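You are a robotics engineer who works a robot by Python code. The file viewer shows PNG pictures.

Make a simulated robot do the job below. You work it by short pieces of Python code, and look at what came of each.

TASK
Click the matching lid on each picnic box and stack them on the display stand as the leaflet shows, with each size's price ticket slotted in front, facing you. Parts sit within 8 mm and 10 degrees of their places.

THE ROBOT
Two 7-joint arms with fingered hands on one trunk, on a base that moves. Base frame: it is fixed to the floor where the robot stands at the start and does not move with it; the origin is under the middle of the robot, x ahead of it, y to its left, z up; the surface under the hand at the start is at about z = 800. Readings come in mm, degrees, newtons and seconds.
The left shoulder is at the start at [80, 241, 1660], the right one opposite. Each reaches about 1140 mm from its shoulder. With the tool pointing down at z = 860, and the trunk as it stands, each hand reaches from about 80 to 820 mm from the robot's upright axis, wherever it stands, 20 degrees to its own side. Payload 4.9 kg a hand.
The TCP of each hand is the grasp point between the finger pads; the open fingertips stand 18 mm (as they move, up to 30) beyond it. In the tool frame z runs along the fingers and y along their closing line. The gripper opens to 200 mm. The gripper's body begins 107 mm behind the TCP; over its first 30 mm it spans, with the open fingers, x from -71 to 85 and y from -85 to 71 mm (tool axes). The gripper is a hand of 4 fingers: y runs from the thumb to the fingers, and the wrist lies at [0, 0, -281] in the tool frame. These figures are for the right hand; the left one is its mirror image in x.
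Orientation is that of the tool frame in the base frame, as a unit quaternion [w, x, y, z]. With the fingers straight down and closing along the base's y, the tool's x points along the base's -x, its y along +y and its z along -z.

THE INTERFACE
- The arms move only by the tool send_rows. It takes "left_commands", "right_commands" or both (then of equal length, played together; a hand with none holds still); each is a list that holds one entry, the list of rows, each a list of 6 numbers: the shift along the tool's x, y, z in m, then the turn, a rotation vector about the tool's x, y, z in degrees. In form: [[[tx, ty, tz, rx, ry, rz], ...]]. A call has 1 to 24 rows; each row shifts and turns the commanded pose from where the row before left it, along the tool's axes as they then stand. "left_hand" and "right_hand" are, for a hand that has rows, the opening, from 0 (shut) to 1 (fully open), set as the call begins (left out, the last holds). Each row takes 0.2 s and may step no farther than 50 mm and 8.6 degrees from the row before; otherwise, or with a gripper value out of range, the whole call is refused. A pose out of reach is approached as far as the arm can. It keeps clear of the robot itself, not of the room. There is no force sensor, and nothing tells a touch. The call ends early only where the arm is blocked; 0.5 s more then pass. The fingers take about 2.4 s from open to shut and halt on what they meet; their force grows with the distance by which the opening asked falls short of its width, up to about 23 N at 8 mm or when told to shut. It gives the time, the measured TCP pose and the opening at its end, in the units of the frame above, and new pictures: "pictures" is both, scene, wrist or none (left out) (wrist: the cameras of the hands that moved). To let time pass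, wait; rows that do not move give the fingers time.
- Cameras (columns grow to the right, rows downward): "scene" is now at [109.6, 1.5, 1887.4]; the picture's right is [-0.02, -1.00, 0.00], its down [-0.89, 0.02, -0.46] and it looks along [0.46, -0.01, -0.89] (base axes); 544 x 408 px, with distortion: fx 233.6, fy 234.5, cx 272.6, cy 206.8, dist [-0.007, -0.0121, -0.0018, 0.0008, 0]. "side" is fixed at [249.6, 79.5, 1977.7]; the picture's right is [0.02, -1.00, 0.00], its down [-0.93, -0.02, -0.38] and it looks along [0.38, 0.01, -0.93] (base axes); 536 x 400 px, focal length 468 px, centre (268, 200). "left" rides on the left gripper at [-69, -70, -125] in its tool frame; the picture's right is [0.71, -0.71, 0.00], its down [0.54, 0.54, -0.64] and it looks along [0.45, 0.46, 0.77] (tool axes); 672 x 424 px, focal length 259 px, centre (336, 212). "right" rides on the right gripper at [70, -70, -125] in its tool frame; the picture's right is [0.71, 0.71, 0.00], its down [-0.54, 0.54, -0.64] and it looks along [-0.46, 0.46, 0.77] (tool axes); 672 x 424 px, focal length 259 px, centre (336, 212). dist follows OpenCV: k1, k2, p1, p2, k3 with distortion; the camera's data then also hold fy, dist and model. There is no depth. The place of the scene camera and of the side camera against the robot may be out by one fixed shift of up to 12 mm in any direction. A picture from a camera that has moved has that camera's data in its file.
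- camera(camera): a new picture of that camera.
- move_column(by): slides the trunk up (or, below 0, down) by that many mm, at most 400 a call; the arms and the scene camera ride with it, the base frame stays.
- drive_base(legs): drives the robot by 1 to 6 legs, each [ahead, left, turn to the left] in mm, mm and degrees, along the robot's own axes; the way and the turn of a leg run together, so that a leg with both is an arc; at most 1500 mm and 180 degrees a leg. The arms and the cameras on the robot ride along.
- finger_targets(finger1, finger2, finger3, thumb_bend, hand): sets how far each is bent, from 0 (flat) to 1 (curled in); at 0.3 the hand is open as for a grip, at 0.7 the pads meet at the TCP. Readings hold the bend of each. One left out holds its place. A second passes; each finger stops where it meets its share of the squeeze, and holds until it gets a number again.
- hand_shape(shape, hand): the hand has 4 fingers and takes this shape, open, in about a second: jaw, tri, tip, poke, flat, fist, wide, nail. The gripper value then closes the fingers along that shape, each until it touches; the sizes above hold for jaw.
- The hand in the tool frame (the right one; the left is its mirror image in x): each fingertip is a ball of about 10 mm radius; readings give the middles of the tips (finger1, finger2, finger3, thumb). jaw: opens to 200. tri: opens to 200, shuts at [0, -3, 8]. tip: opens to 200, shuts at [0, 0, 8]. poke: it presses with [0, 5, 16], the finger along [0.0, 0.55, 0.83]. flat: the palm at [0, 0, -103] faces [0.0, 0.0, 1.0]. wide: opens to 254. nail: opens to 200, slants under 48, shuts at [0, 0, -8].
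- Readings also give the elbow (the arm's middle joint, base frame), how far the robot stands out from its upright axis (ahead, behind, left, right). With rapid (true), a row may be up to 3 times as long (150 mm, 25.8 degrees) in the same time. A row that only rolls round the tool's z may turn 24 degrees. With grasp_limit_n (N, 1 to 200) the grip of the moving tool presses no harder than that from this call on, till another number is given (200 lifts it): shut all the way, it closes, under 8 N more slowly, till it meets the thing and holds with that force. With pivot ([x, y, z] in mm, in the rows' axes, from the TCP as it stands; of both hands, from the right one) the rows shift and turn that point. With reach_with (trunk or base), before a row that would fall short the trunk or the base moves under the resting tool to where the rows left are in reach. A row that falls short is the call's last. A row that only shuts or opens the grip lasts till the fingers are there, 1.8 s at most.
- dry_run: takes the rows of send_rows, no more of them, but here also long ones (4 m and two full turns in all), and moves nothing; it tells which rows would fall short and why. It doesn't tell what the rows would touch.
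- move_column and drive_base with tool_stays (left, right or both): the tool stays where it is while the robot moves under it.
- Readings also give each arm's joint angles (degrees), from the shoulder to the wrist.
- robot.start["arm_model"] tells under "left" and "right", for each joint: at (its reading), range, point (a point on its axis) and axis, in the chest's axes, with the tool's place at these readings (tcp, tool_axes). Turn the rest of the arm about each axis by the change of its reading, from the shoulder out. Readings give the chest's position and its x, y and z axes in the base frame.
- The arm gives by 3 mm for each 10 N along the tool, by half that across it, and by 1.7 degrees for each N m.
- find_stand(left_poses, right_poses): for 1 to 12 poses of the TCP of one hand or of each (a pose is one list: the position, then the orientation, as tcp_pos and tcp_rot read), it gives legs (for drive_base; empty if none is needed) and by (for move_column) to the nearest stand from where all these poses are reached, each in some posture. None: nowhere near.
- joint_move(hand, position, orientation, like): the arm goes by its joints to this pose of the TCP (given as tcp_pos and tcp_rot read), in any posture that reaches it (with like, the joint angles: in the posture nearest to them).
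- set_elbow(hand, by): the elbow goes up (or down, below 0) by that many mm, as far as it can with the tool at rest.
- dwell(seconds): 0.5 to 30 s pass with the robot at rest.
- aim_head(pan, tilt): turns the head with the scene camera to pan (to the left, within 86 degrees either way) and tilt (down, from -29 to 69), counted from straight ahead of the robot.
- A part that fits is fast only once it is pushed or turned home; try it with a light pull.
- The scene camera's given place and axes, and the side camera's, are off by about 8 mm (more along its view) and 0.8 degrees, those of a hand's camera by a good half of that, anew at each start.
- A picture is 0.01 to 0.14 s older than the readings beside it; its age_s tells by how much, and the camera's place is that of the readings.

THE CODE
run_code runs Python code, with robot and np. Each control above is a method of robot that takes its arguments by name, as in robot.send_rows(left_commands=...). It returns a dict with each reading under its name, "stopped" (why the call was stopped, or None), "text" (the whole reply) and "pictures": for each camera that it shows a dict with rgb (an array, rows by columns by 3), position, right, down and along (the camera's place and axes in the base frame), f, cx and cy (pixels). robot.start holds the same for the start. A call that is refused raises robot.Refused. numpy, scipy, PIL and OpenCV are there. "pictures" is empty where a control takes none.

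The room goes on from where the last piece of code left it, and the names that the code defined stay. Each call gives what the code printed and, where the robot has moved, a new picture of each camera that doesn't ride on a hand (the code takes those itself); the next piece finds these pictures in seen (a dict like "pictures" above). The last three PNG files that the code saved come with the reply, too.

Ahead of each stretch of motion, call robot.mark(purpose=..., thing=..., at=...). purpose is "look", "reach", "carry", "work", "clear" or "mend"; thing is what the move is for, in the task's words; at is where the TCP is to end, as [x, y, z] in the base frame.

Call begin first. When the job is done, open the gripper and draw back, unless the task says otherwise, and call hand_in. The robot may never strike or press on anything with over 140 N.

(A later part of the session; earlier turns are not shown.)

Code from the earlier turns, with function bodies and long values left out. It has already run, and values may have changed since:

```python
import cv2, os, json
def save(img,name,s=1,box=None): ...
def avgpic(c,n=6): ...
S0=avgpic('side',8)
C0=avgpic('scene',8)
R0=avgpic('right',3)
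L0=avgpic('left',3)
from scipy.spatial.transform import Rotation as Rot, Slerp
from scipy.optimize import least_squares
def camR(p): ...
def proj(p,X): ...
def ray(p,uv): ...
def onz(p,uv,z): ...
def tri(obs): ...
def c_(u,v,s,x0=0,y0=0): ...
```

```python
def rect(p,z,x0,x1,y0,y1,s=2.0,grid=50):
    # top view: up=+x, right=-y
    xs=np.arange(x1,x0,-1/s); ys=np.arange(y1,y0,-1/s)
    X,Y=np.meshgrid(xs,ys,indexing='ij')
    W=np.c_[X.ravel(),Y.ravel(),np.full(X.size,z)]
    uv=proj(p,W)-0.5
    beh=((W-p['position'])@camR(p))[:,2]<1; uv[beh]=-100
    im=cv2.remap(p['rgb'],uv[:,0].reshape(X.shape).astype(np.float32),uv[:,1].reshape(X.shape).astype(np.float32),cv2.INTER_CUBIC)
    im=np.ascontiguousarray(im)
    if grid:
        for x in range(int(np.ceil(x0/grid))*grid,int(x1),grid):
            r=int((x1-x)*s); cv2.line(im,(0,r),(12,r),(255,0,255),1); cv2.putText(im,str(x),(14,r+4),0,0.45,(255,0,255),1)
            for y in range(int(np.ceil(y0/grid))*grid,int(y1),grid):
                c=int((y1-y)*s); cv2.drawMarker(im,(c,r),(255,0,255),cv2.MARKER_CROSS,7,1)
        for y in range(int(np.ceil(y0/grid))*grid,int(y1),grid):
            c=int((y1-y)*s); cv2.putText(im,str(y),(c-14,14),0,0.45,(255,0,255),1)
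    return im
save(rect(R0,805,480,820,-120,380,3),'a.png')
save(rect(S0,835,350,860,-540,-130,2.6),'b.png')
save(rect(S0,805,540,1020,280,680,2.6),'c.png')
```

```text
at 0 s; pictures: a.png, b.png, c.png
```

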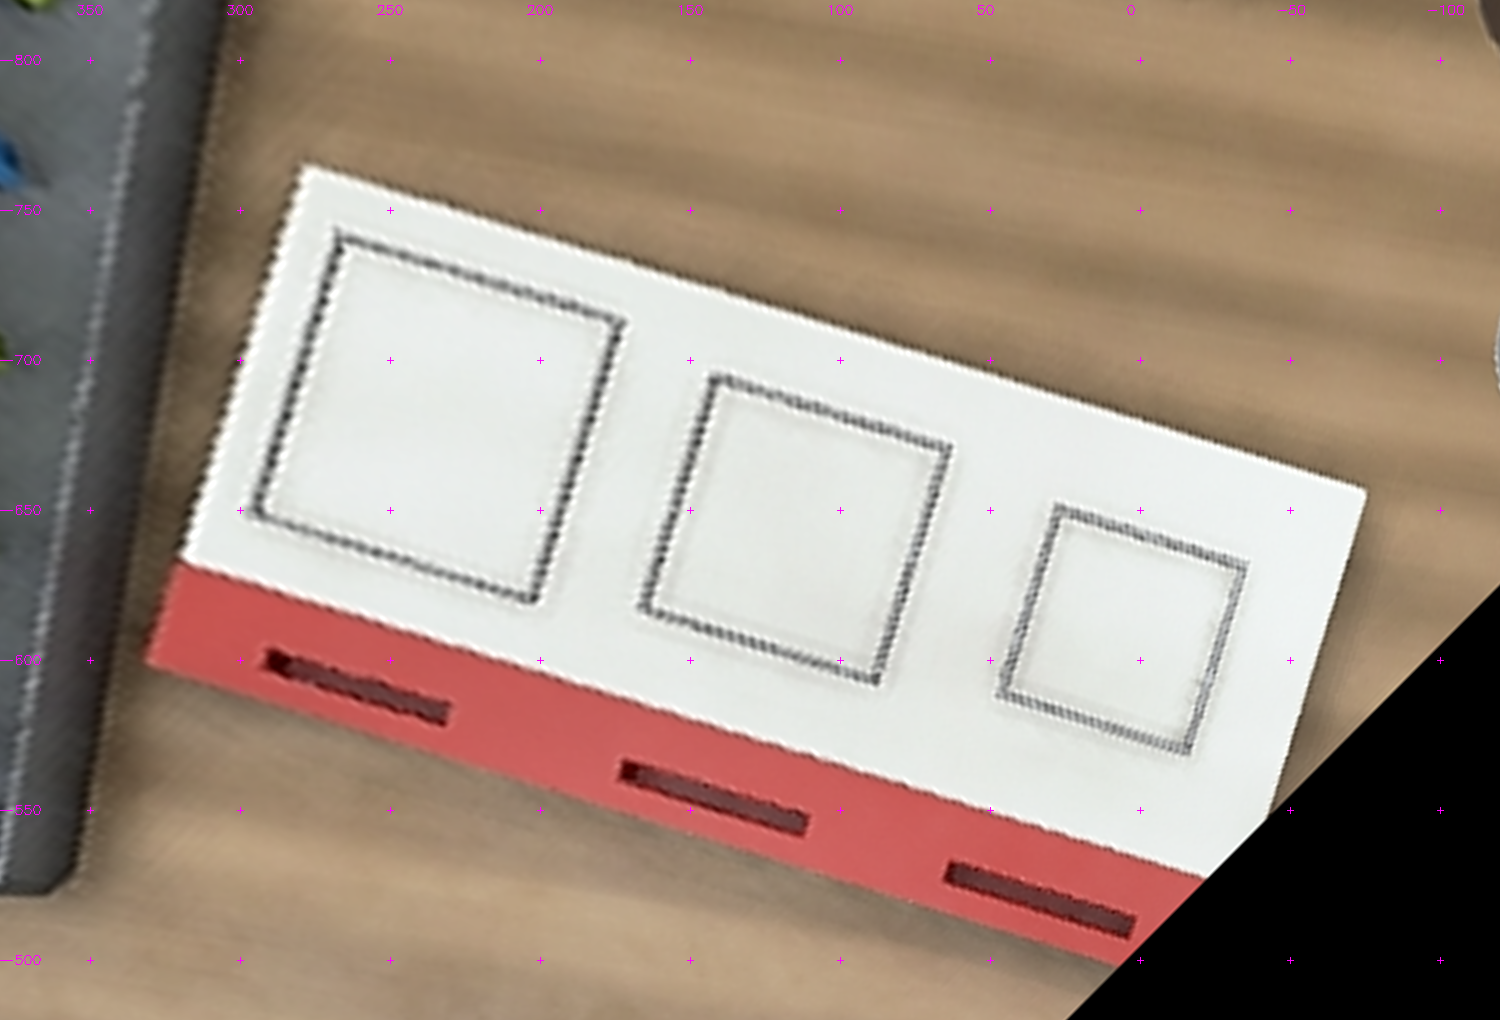

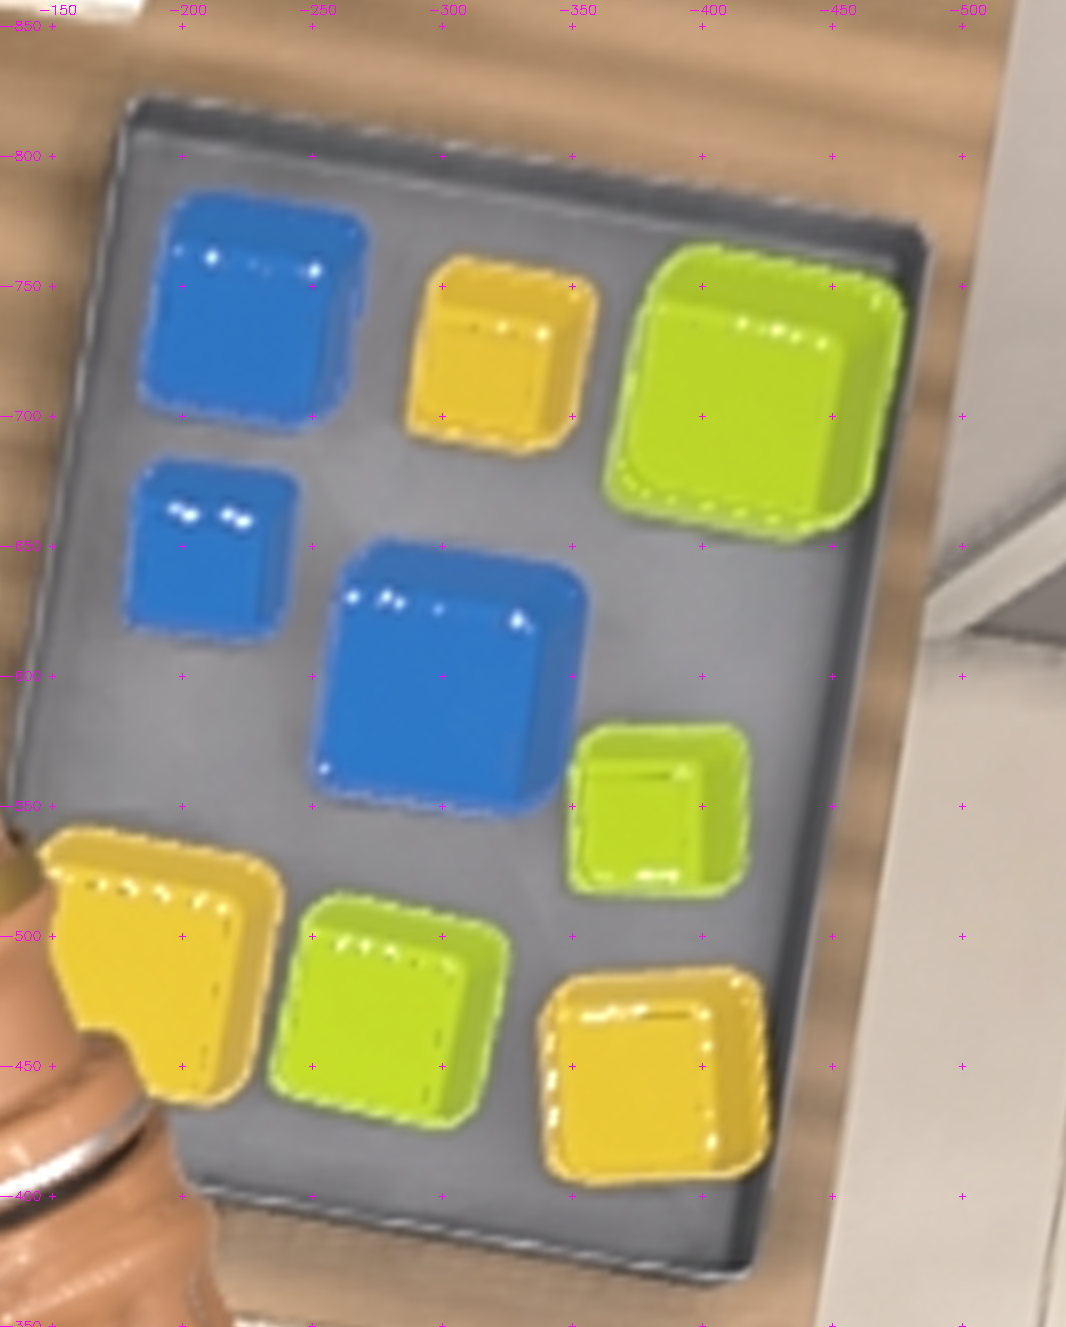

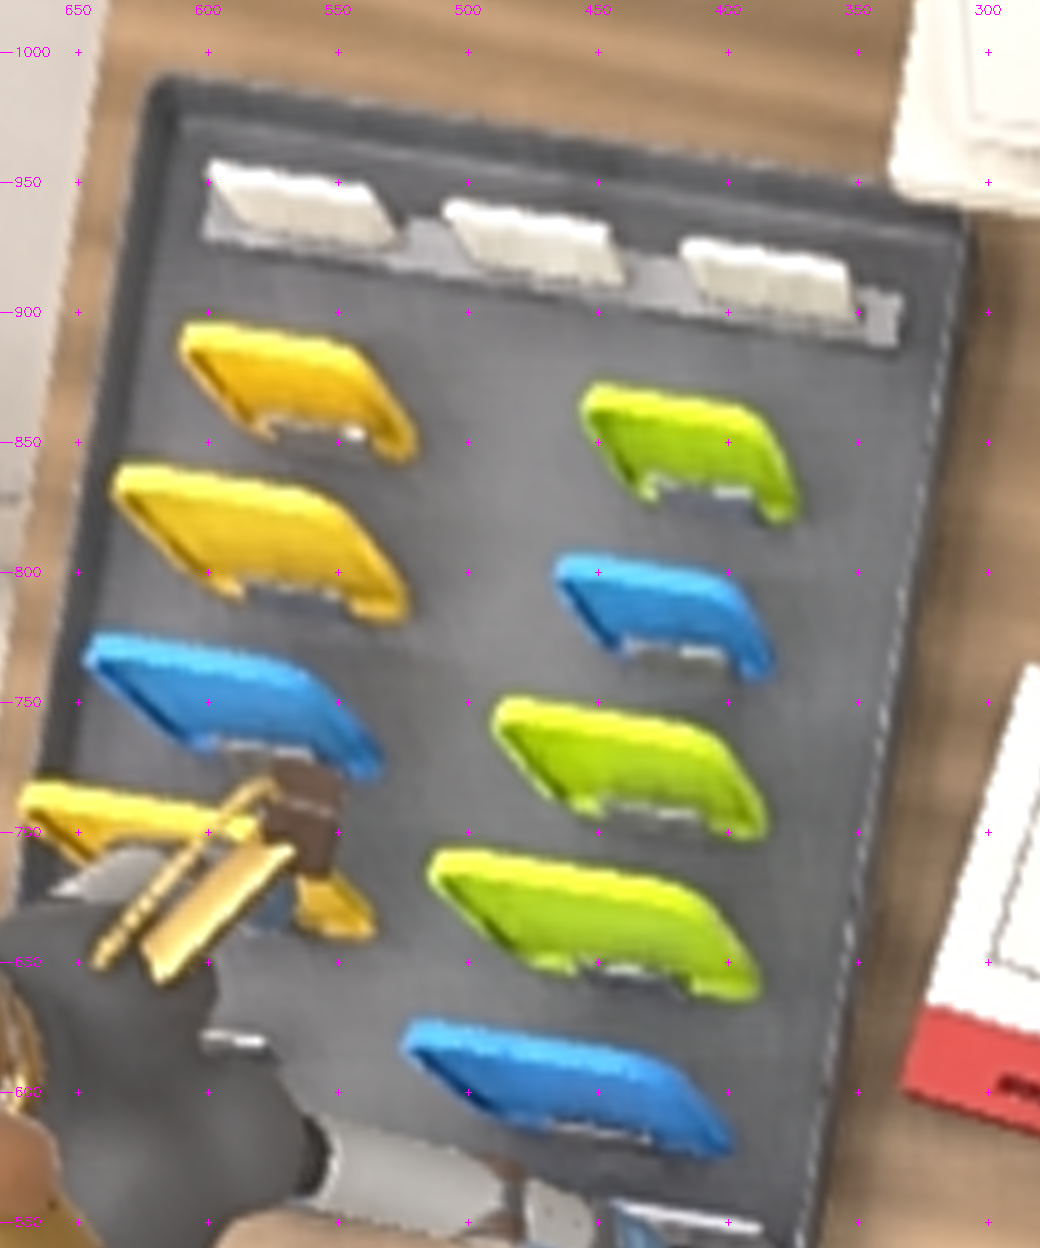

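```python
def q2R(q): return Rot.from_quat([q[1],q[2],q[3],q[0]]).as_matrix()
def R2q(R):
    q=Rot.from_matrix(R).as_quat(); return [q[3],q[0],q[1],q[2]]
def planeview(p,O,A,B,a0,a1,b0,b1,s=4,grid=20):
    # image right = A, image down = B
    aa=np.arange(a0,a1,1/s); bb=np.arange(b0,b1,1/s)
    Bm,Am=np.meshgrid(bb,aa,indexing='ij')
    W=np.array(O)+Am.ravel()[:,None]*np.array(A)+Bm.ravel()[:,None]*np.array(B)
    uv=proj(p,W)-0.5
    beh=((W-p['position'])@camR(p))[:,2]<1; uv[beh]=-100
    im=np.ascontiguousarray(cv2.remap(p['rgb'],uv[:,0].reshape(Am.shape).astype(np.float32),uv[:,1].reshape(Am.shape).astype(np.float32),cv2.INTER_CUBIC))
    if grid:
        for a in range(int(np.ceil(a0/grid))*grid,int(a1),grid):
            cv2.putText(im,str(a),(int((a-a0)*s)-12,14),0,0.45,(255,0,255),1)
            for b in range(int(np.ceil(b0/grid))*grid,int(b1),grid):
                cv2.drawMarker(im,(int((a-a0)*s),int((b-b0)*s)),(255,0,255),cv2.MARKER_CROSS,7,1)
        for b in range(int(np.ceil(b0/grid))*grid,int(b1),grid):
            cv2.putText(im,str(b),(2,int((b-b0)*s)+4),0,0.45,(255,0,255),1)
    return im
st=robot.start
Rr=q2R(st['right_tcp_rot']); pr=np.array(st['right_tcp_pos'])
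save(planeview(R0,pr,Rr[:,0],Rr[:,2],-150,150,-150,40,5),'a.png')
save(S0['rgb'],'b.png',9,(205,120,350,290))
save(S0['rgb'],'c.png',9,(0,180,150,300))
print(Rr.T@(R0['position']-pr), Rr.T@camR(R0))
```

```text
[  69.95  -69.05 -126.42] [[ 0.71 -0.54 -0.45]
 [ 0.71  0.54  0.46]
 [-0.   -0.64  0.77]]
at 0 s; pictures: a.png, b.png, c.png
```

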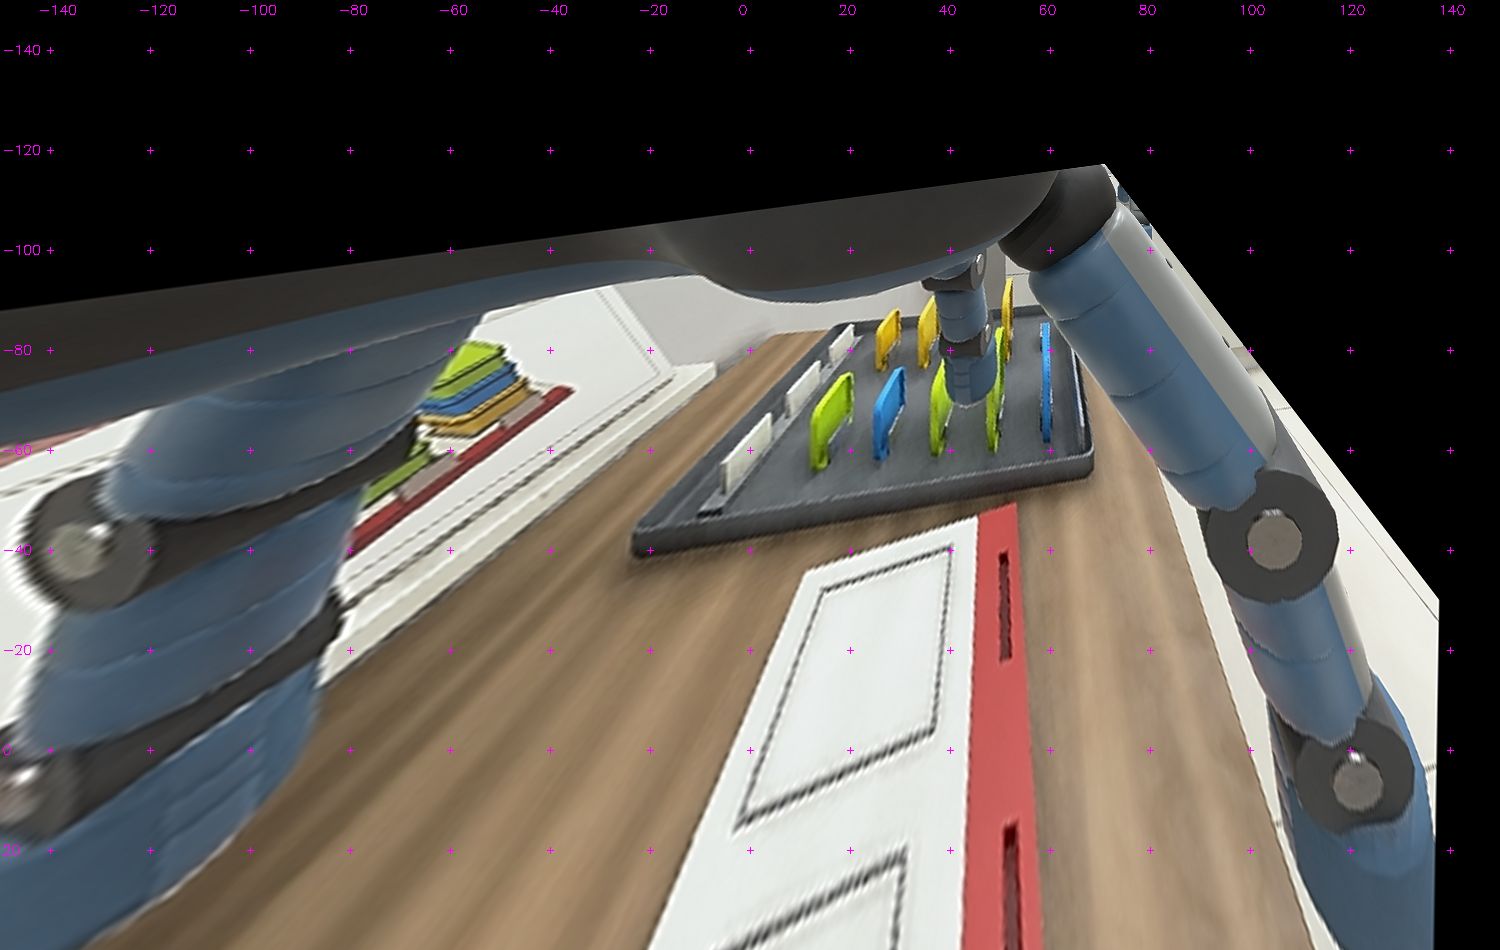

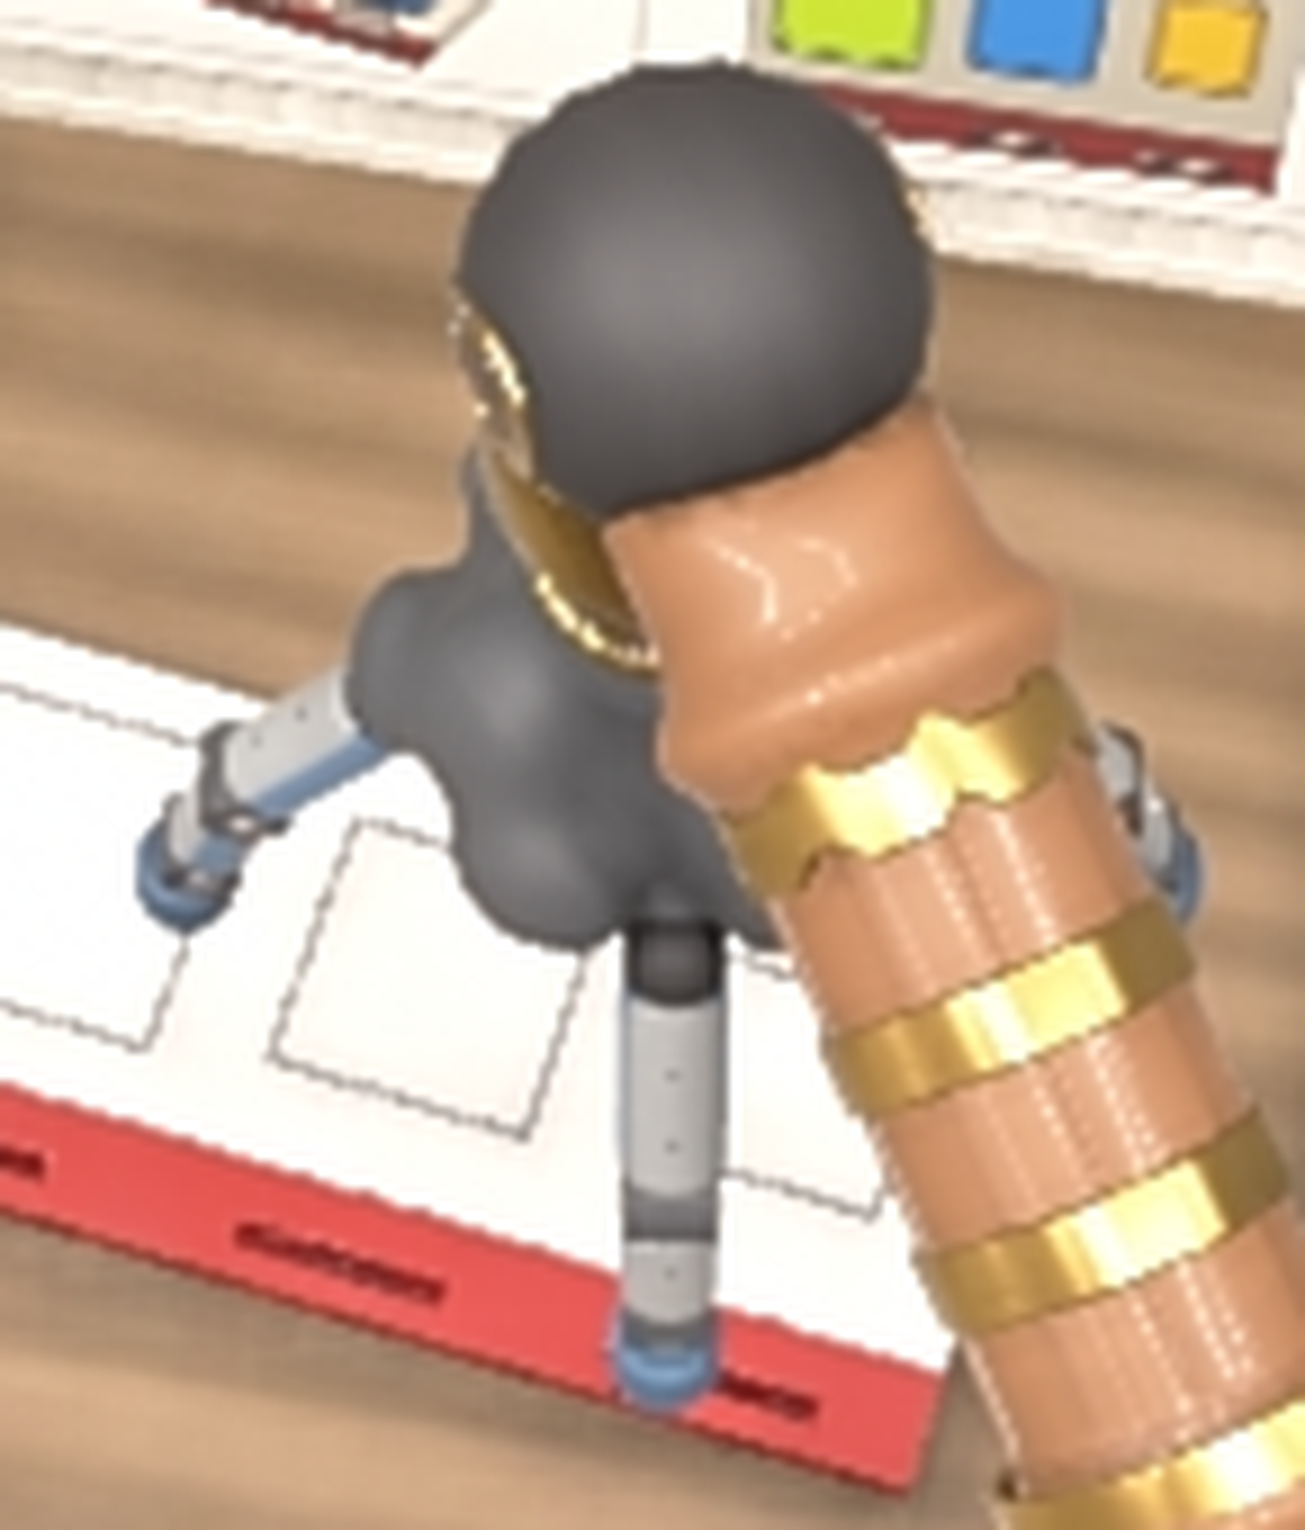

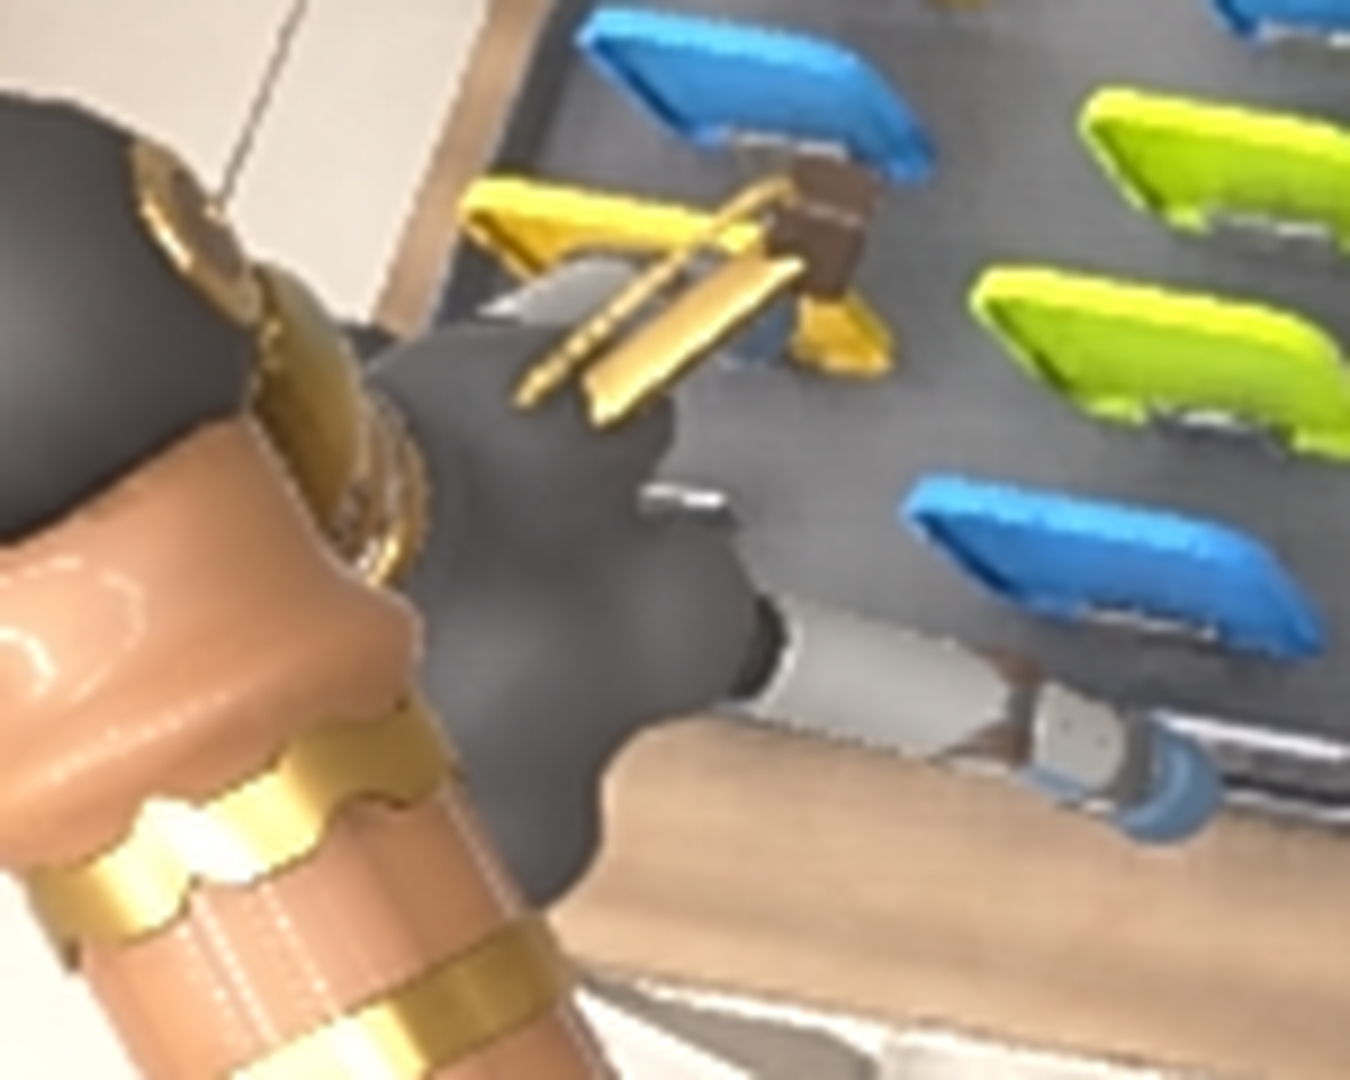

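```python
import time
AM=st['arm_model']
def fk(side,q,chest=None,full=False):
    m=AM[side]; R=np.eye(3); t=np.zeros(3); pts=[];axs=[]
    for i in range(7):
        a=np.array(m['axis'][i]); a=a/np.linalg.norm(a); p=np.array(m['point'][i])
        pts.append(R@p+t); axs.append(R@a)
        Ri=Rot.from_rotvec(a*np.radians(q[i]-m['at'][i])).as_matrix()
        t=t+R@(p-Ri@p); R=R@Ri
    P_=R@np.array(m['tcp'])+t; T=R@np.array(m['tool_axes']).T
    if chest is not None:
        cp,cR=chest; P_=cR@P_+cp; T=cR@T; pts=[cR@p+cp for p in pts]; axs=[cR@a for a in axs]
    return (P_,T,np.array(pts),np.array(axs)) if full else (P_,T)
def ik(side,P_,T,chest,q0,w=0.02):
    rg=np.array(AM[side]['range'])
    def f(q):
        p,t=fk(side,q,chest)
        return np.r_[p-P_,np.degrees(Rot.from_matrix(t@T.T).as_rotvec())*3,w*(q-q0)]
    r=least_squares(f,np.clip(q0,rg[:,0]+1.1,rg[:,1]-1.1),bounds=(rg[:,0]+1,rg[:,1]-1),max_nfev=60)
    return r.x,np.linalg.norm(r.fun[:6])
def Rz(d): return Rot.from_euler('z',d,degrees=True).as_matrix()
def Rx(d): return Rot.from_euler('x',d,degrees=True).as_matrix()
def Ry(d): return Rot.from_euler('y',d,degrees=True).as_matrix()
def down(yaw):
    # tool z down, tool y along heading yaw
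    y=np.array([np.cos(np.radians(yaw)),np.sin(np.radians(yaw)),0]); z=np.array([0,0,-1.]); return np.c_[np.cross(y,z),y,z]
ch0=(np.array(st['chest position']),np.array(st['chest axes']).T)
print(fk('left',st['left_joint angles'],ch0)[0],fk('right',st['right_joint angles'],ch0)[0])
def horiz(yaw): return Rz(yaw)@Ry(-90)@down(0)   # points along heading yaw, tool y up
Lp=[([940,560,845],down(-9)),([910,380,845],down(-9)),([860,560,875],down(-9)),([590,440,905],down(-9)),([600,450,1030],down(-9)),([520,30,840],down(-17)),([591,261,840],down(-17)),([600,280,1020],horiz(-45)),([600,280,1020],horiz(-90))]
Rp=[([710,-420,840],down(-12)),([741,-228,840],down(-9)),([446,-382,840],down(3)),([489,-187,840],down(-9)),([489,-187,940],down(-9)),([680,235,840],down(-17)),([680,235,990],down(-17)),([611,5,840],down(-17)),([611,5,960],down(-17)),([620,230,1080],down(-17))]
for (u0,v0,hd,dz) in [(50,200,-9,-100),(50,200,-9,-170),(50,260,-9,-130)]:
    b=Rz(-9)@np.array([u0,v0,0]); ch=(b+[0,0,1660+dz],Rz(hd))
    print('---',b,hd,dz)
    for side,ps in (('left',Lp),('right',Rp)):
        for P_,T in ps:
            q0=np.array([10,30,0,70,0,-90,0]) if side=='left' else np.array([-10,30,0,70,0,-90,0])
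            q,e=ik(side,np.array(P_),T,ch,q0)
            print(side,P_,q.round(0),round(e,1))
print(robot.find_stand(left_poses=[list(map(float,list(p)+R2q(T))) for p,T in Lp],right_poses=[list(map(float,list(p)+R2q(T))) for p,T in Rp])['text'])
```

```text
[ 472.41  467.82 1067.05] [ 580.67   54.11 1068.35]
--- [ 80.67 189.72   0.  ] -9 -100
left [940, 560, 845] [ 20.  54.   1.  11.  -1. -64. -20.] 8.0
left [910, 380, 845] [  7.  40.  -2.  38.   1. -79.  -6.] 0.0
left [860, 560, 875] [ 21.  32.  -0.  57.   0. -89. -21.] 0.0
left [590, 440, 905] [  10.   -7.    2.  112.    0. -106.  -12.] 0.0
left [600, 450, 1030] [ -86.  -31.   80.  124.   34. -114.   22.] 0.1
left [520, 30, 840] [-20.   7. -23.  89.   3. -96.  35.] 0.0
left [591, 261, 840] [ -0.  -4. -11. 101.  -1. -97.   3.] 0.0
left [600, 280, 1020] [  44.  -29.   -8.  106.   90.  -72. -103.] 0.0
left [600, 280, 1020] [  20.   -2.    8.   84.   88. -109.  -98.] 0.0
right [710, -420, 840] [ 20.  35.   6.  48.  -3. -82. -21.] 0.0
right [741, -228, 840] [  3.  26.   5.  62.  -2. -88.  -7.] 0.0
right [446, -382, 840] [ 13.   0.  23.  96.  -0. -97. -47.] 0.0
right [489, -187, 840] [ -2.  -8.  10. 105.   1. -97.  -8.] 0.0
right [489, -187, 940] [  -1.   -6.   10.  117.    1. -111.   -8.] 0.0
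right [680, 235, 840] [-35.  25.  -3.  64.   1. -89.  46.] 0.0
right [680, 235, 990] [ -36.   26.   -2.   83.    1. -109.   45.] 0.0
right [611, 5, 840] [-15.   5.  -2.  90.   0. -96.  25.] 0.0
right [611, 5, 960] [ -15.    8.   -1.  105.    0. -112.   25.] 0.0
right [620, 230, 1080] [   6.   39.  -64.  100.   38. -114.   78.] 0.0
--- [ 80.67 189.72   0.  ] -9 -170
left [940, 560, 845] [ 20.  47.  -1.  35.   1. -83. -20.] 0.0
left [910, 380, 845] [  7.  37.  -2.  53.   1. -91.  -6.] 0.0
left [860, 560, 875] [ 22.  31.  -0.  67.   0. -99. -21.] 0.0
left [590, 440, 905] [  91.  -15.  -68.  120.  -15. -114.  -29.] 0.2
left [600, 450, 1030] [ -94.  -44.   85.  129.   49. -114.   36.] 0.0
left [520, 30, 840] [ -20.    7.  -23.   98.    3. -105.   36.] 0.0
left [591, 261, 840] [  -1.   -3.  -11.  109.   -0. -107.    3.] 0.0
left [600, 280, 1020] [ 39. -31.  -6. 117.  88. -69. -94.] 0.0
left [600, 280, 1020] [  21.   -3.    8.   95.   91. -109.  -87.] 0.0
right [710, -420, 840] [ 19.  33.   7.  60.  -4. -93. -21.] 0.0
right [741, -228, 840] [  3.  26.   5.  72.  -2. -98.  -7.] 0.0
right [446, -382, 840] [  14.    1.   22.  105.   -1. -106.  -48.] 0.0
right [489, -187, 840] [  -1.   -7.   10.  114.    1. -107.   -8.] 0.0
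right [489, -187, 940] [ -83.  -27.   75.  124.   28. -114.   22.] 0.1
right [680, 235, 840] [-35.  24.  -3.  74.   1. -99.  46.] 0.0
right [680, 235, 990] [  -9.   34.  -40.   89.   23. -114.   63.] 0.0
right [611, 5, 840] [ -15.    6.   -2.   99.    0. -106.   25.] 0.0
right [611, 5, 960] [  43.   29.  -78.  111.   32. -114.   55.] 0.0
right [620, 230, 1080] [   8.   50.  -70.  104.   52. -114.   89.] 0.0
--- [ 90.06 248.98   0.  ] -9 -130
left [940, 560, 845] [ 16.  45.  -1.  34.   1. -79. -15.] 0.0
left [910, 380, 845] [  3.  38.  -2.  47.   2. -85.  -1.] 0.0
left [860, 560, 875] [ 17.  28.  -1.  67.   0. -96. -16.] 0.0
left [590, 440, 905] [   7.   -7.   -3.  117.   -0. -110.   -4.] 0.0
left [600, 450, 1030] [ 106.  -36.  -80.  128.  -39. -114.  -47.] 4.2
left [520, 30, 840] [-27.  12. -22.  87.   5. -98.  42.] 0.0
left [591, 261, 840] [  -4.   -2.  -15.  102.   -0. -101.   11.] 0.0
left [600, 280, 1020] [  40.  -34.  -13.  112.   88.  -65. -102.] 0.0
left [600, 280, 1020] [  19.   -6.    2.   93.   90. -102.  -93.] 0.0
right [710, -420, 840] [ 24.  39.   5.  45.  -3. -84. -25.] 0.0
right [741, -228, 840] [  8.  27.   6.  64.  -3. -91. -13.] 0.0
right [446, -382, 840] [  20.    6.   22.   95.   -2. -100.  -55.] 0.0
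right [489, -187, 840] [   2.   -6.   14.  107.    1. -101.  -16.] 0.0
right [489, -187, 940] [ -60.  -12.   69.  119.   12. -114.   -4.] 0.2
right [680, 235, 840] [-30.  19.  -3.  76.   1. -96.  41.] 0.0
right [680, 235, 990] [ -12.   25.  -28.   92.   12. -114.   50.] 0.1
right [611, 5, 840] [ -11.    4.    1.   97.   -0. -100.   18.] 0.0
right [611, 5, 960] [ -71.   18.   72.  109.  -19. -114.   -0.] 0.0
right [620, 230, 1080] [  18.   44.  -74.  108.   47. -114.   82.] 0.0
legs: [[75.0, 0.0, 0.0], [0.0, 0.0, -15.0]]
by: -600.0
at 0 s; pictures: scene, side
```

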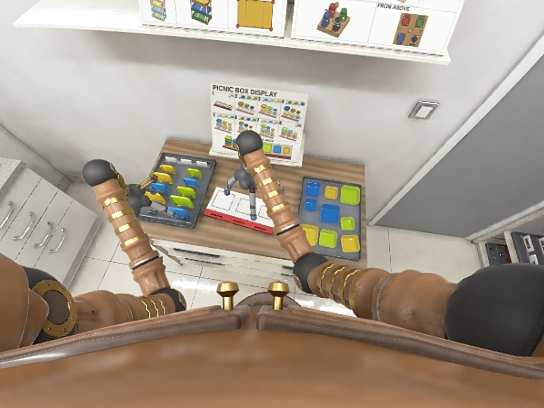

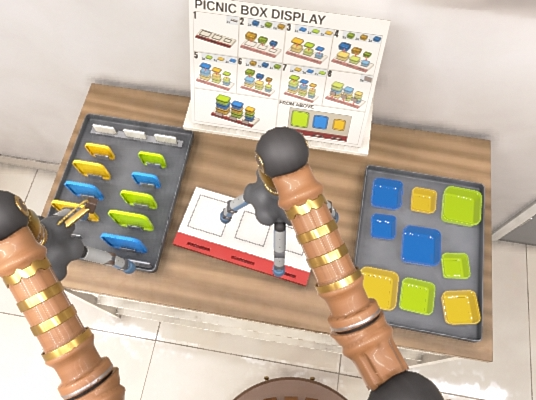

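```python
LOG=[]   # hand camera pictures with the hand's pose
def snap(c,tag,n=2):
    acc=None
    for i in range(n):
        r=robot.camera(camera=c); p=r['pictures'][c]
        acc=p['rgb'].astype(float) if acc is None else acc+p['rgb']
    p=dict(p); p['rgb']=(acc/n).round().astype(np.uint8); p['cam']=c; p['tag']=tag
    p['r']={k:v for k,v in r.items() if k not in('pictures','text')}
    LOG.append(p); return p
for p,c in ((R0,'right'),(L0,'left'),(S0,'side'),(C0,'scene')):
    p['cam']=c; p['tag']='start'; p['r']={k:v for k,v in st.items() if k not in('pictures','text')}; LOG.append(p)
robot.mark(purpose='reach',thing='small blue picnic box',at=[650,-211,835])
r=robot.drive_base(legs=[[51,184,-9.4]])
print(r['text'])
r=robot.move_column(by=-50)
print(r['text'])
R1=snap('right','afterdrive'); L1=snap('left','afterdrive'); S1=snap('side','afterdrive',6); C1=snap('scene','afterdrive',6)
print(R1['r'].keys())
save(S1['rgb'],'a.png',3); save(R1['rgb'],'b.png',2); save(L1['rgb'],'c.png',2)
```

```text
time_s: 2.2
left_tcp_pos: [615.3, 560.5, 1065.1]
left_tcp_rot: [-0.001, 0.084, 0.996, -0.003]
left_grip_width: 199.7
left_shape: jaw
left_bend: [0.3, 0.3, 0.3, 0.3]
left_fingertips: [[-110.2, 0.5, 7.6], [0.3, 109.9, 7.0], [109.4, 0.4, 7.8], [0.8, -110.5, 7.9]]
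left_joint angles: [26.6, 2.5, 3.6, 111.9, -0.1, -114.4, 59.8]
left_elbow: [244.0, 422.9, 1215.8]
right_tcp_pos: [653.3, 133.9, 1065.6]
right_tcp_rot: [-0.001, 0.085, 0.996, -0.002]
right_grip_width: 199.8
right_shape: jaw
right_bend: [0.3, 0.3, 0.3, 0.3]
right_fingertips: [[109.4, 0.3, 7.9], [0.2, 109.0, 8.6], [-109.0, -0.3, 8.3], [0.0, -109.8, 8.3]]
right_joint angles: [-43.0, 18.8, 16.1, 91.5, -5.5, -109.5, -64.2]
right_elbow: [266.2, 13.3, 1249.4]
trunk travel left (down, up): [-678.0, 162.0]
robot x, y, heading: [64.6, 175.6, -9.7]
stands out: [706.0, 300.0, 592.0, 347.0]
chest position: [73.8, 178.8, 1660.8]
chest axes: [[0.9858, -0.1677, -0.0035], [0.1677, 0.9858, -0.0026], [0.0039, 0.002, 1.0]]
head pan, tilt: [-1.0, 62.7]
time_s: 3.5
left_tcp_pos: [615.7, 560.3, 1014.6]
left_tcp_rot: [-0.001, 0.084, 0.996, -0.002]
left_grip_width: 199.7
left_shape: jaw
left_bend: [0.3, 0.3, 0.3, 0.3]
left_fingertips: [[-110.2, 0.5, 7.6], [0.3, 109.9, 7.0], [109.4, 0.4, 7.8], [0.8, -110.5, 7.9]]
left_joint angles: [26.4, 2.6, 3.9, 111.9, -0.1, -114.4, 59.7]
left_elbow: [243.5, 421.4, 1166.0]
right_tcp_pos: [654.3, 133.2, 1017.4]
right_tcp_rot: [-0.001, 0.085, 0.996, -0.001]
right_grip_width: 199.8
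right_shape: jaw
right_bend: [0.3, 0.3, 0.3, 0.3]
right_fingertips: [[109.4, 0.3, 7.9], [0.2, 109.0, 8.6], [-109.0, -0.3, 8.3], [0.0, -109.8, 8.3]]
right_joint angles: [-43.0, 18.8, 16.1, 91.6, -5.5, -109.6, -64.1]
right_elbow: [264.7, 17.1, 1201.9]
trunk travel left (down, up): [-628.0, 212.0]
robot x, y, heading: [64.5, 175.4, -9.7]
stands out: [705.0, 300.0, 591.0, 349.0]
chest position: [73.5, 177.1, 1610.9]
chest axes: [[0.9858, -0.1679, -0.003], [0.1679, 0.9858, -0.0015], [0.0032, 0.001, 1.0]]
head pan, tilt: [-1.0, 62.7]
dict_keys(['stopped', 'taken'])
at 3 s; pictures: scene, side, a.png, b.png, c.png
```

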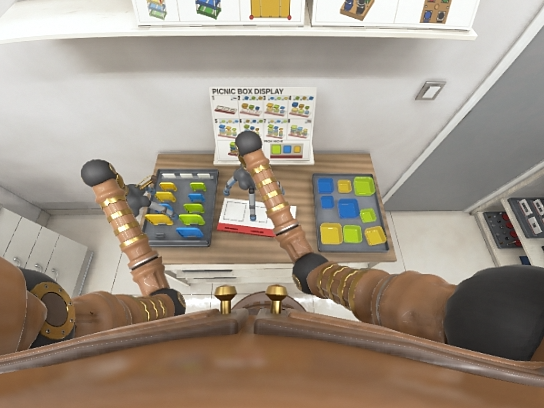

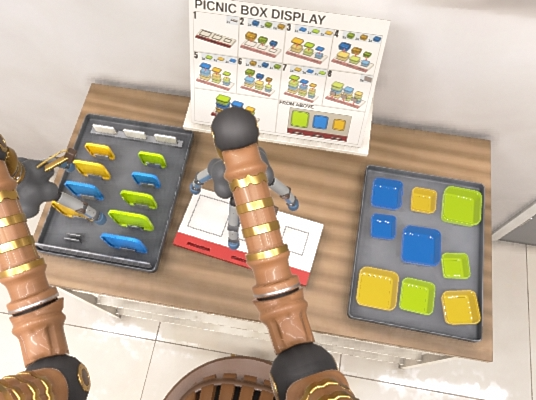

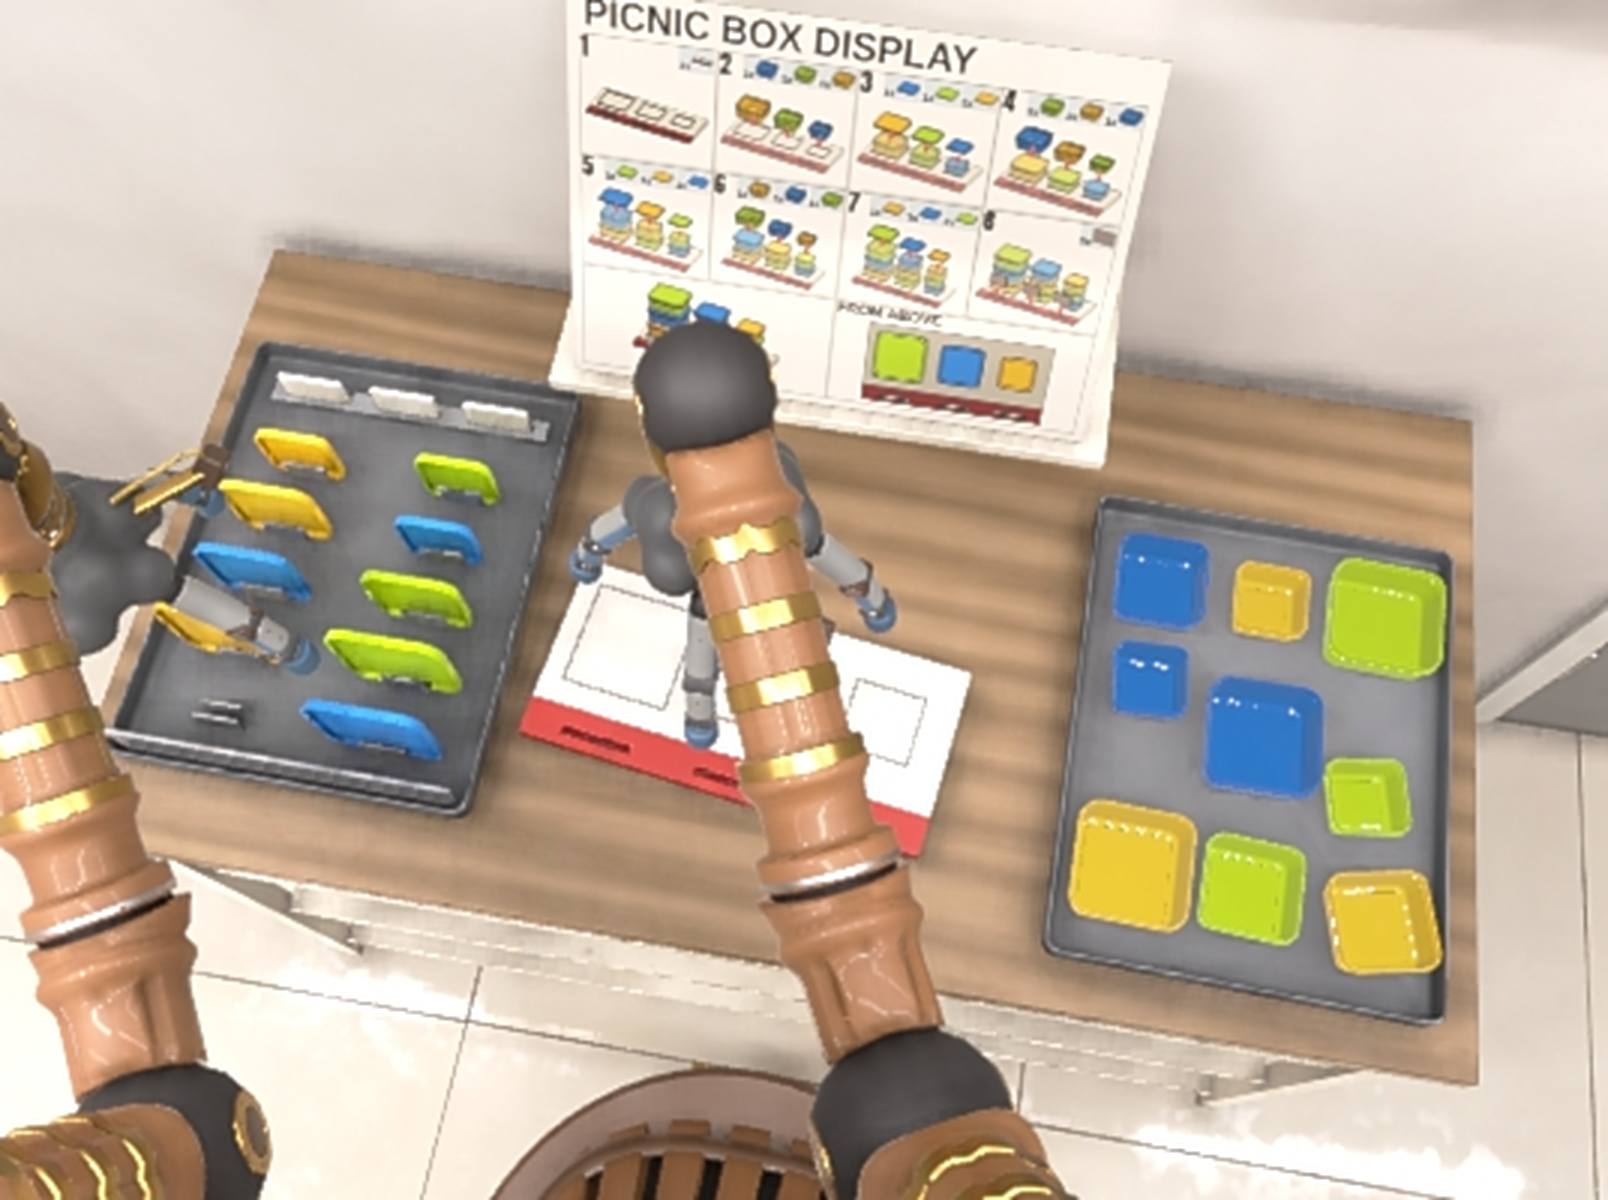

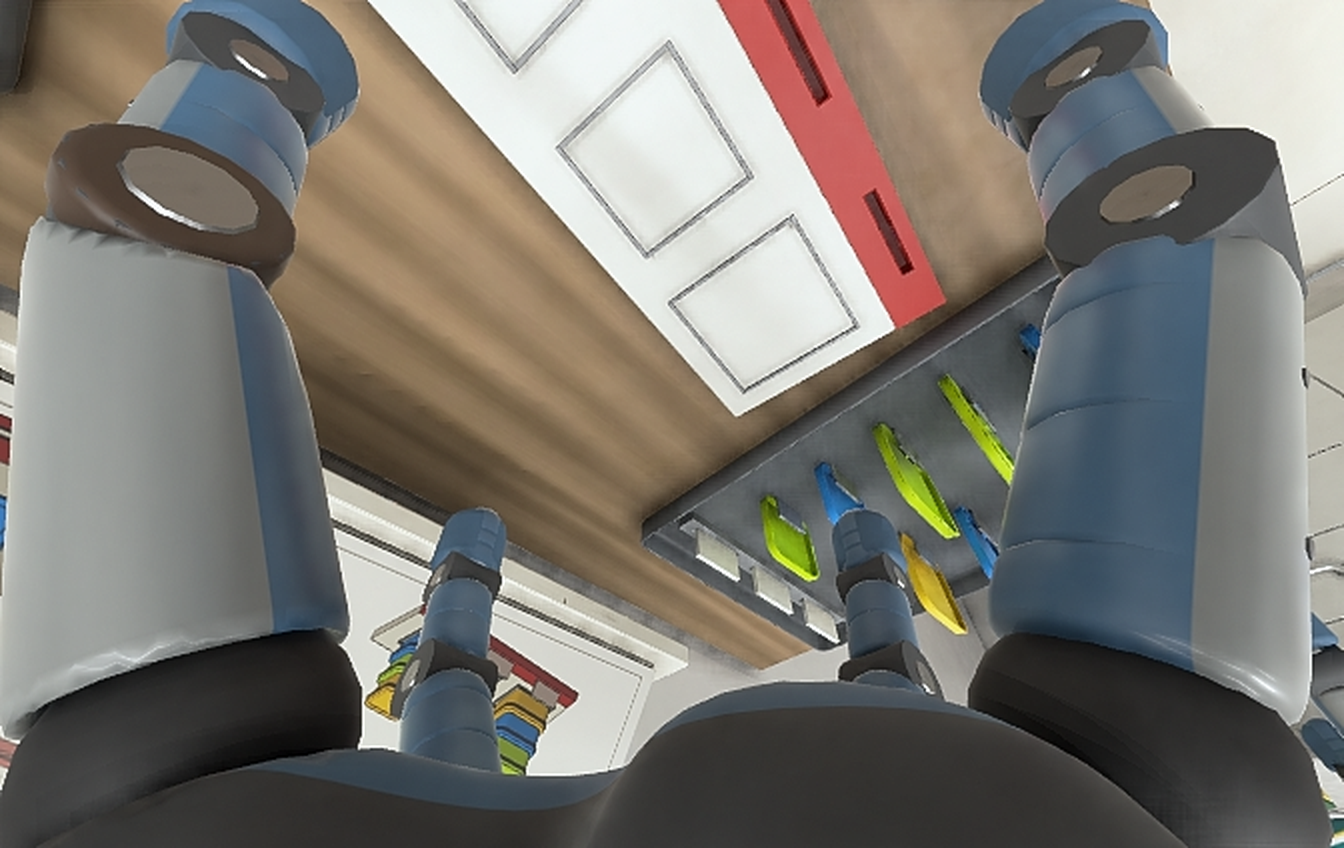

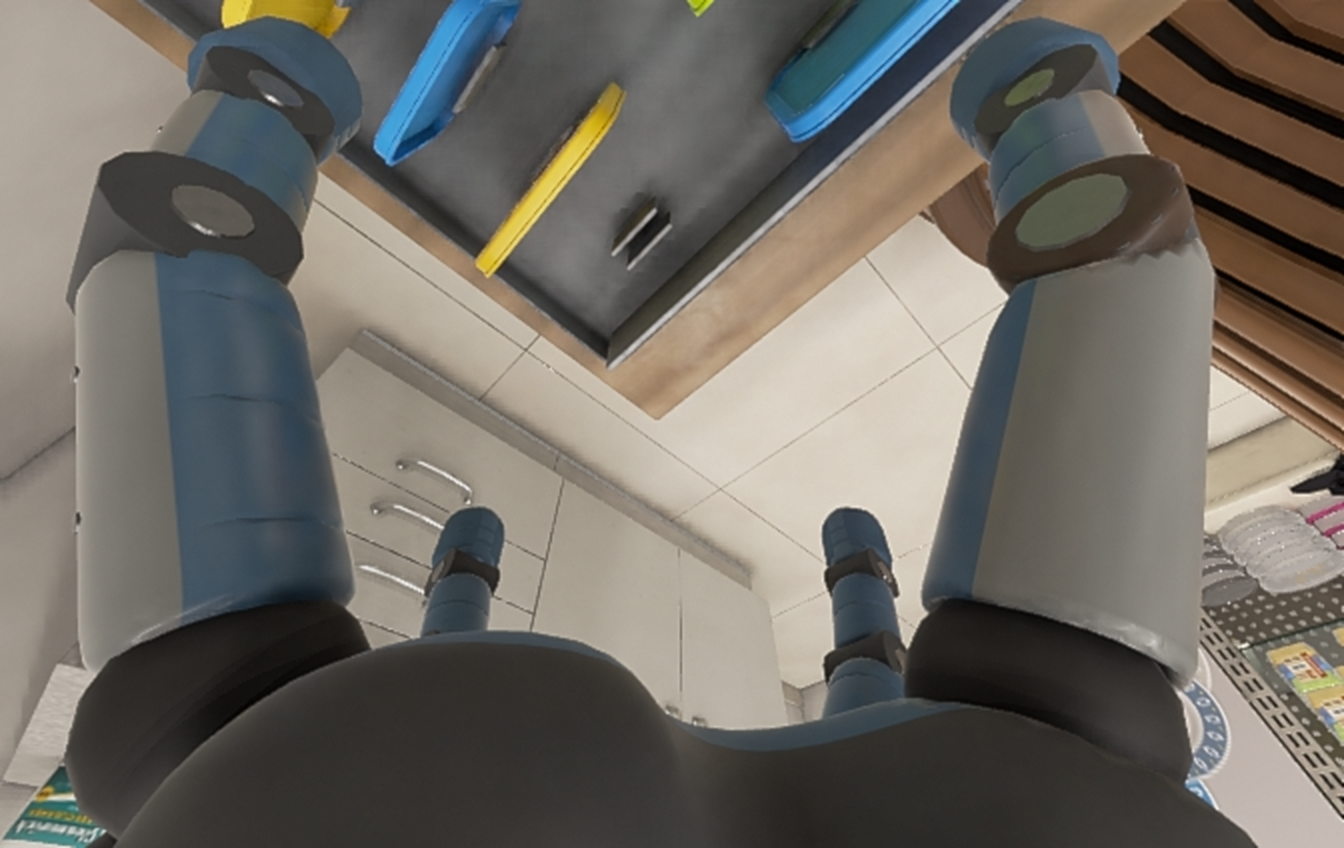

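```python
LAST={k:v for k,v in r.items() if k not in('pictures','text')}
for p in (R1,L1,S1,C1): p['r']=dict(LAST)
def snap(c,tag,n=2):
    acc=None
    for i in range(n):
        rr=robot.camera(camera=c); p=rr['pictures'][c]
        acc=p['rgb'].astype(float) if acc is None else acc+p['rgb']
    p=dict(p); p['rgb']=(acc/n).round().astype(np.uint8); p['cam']=c; p['tag']=tag
    p['r']=dict(LAST); LOG.append(p); return p
for p in (R0,R1,L0,L1):
    s_=p['cam']; T=q2R(p['r'][s_+'_tcp_rot']); print(T.T@(p['position']-p['r'][s_+'_tcp_pos']),np.degrees(Rot.from_matrix(T.T@camR(p)).as_rotvec()))
save(L1['rgb'],'a.png',5,(170,0,490,200))
save(R1['rgb'],'b.png',6,(300,170,540,340))
save(R1['rgb'],'c.png',5,(220,0,490,215))
```

```text
[  69.95  -69.05 -126.42] [-37.89 -15.65  43.02]
[  69.91  -69.48 -124.32] [-38.   -15.69  43.04]
[ -70.05  -68.5  -124.84] [-37.77  15.75 -43.05]
[ -69.99  -69.25 -127.93] [-37.98  15.66 -43.13]
at 3 s; pictures: a.png, b.png, c.png
```

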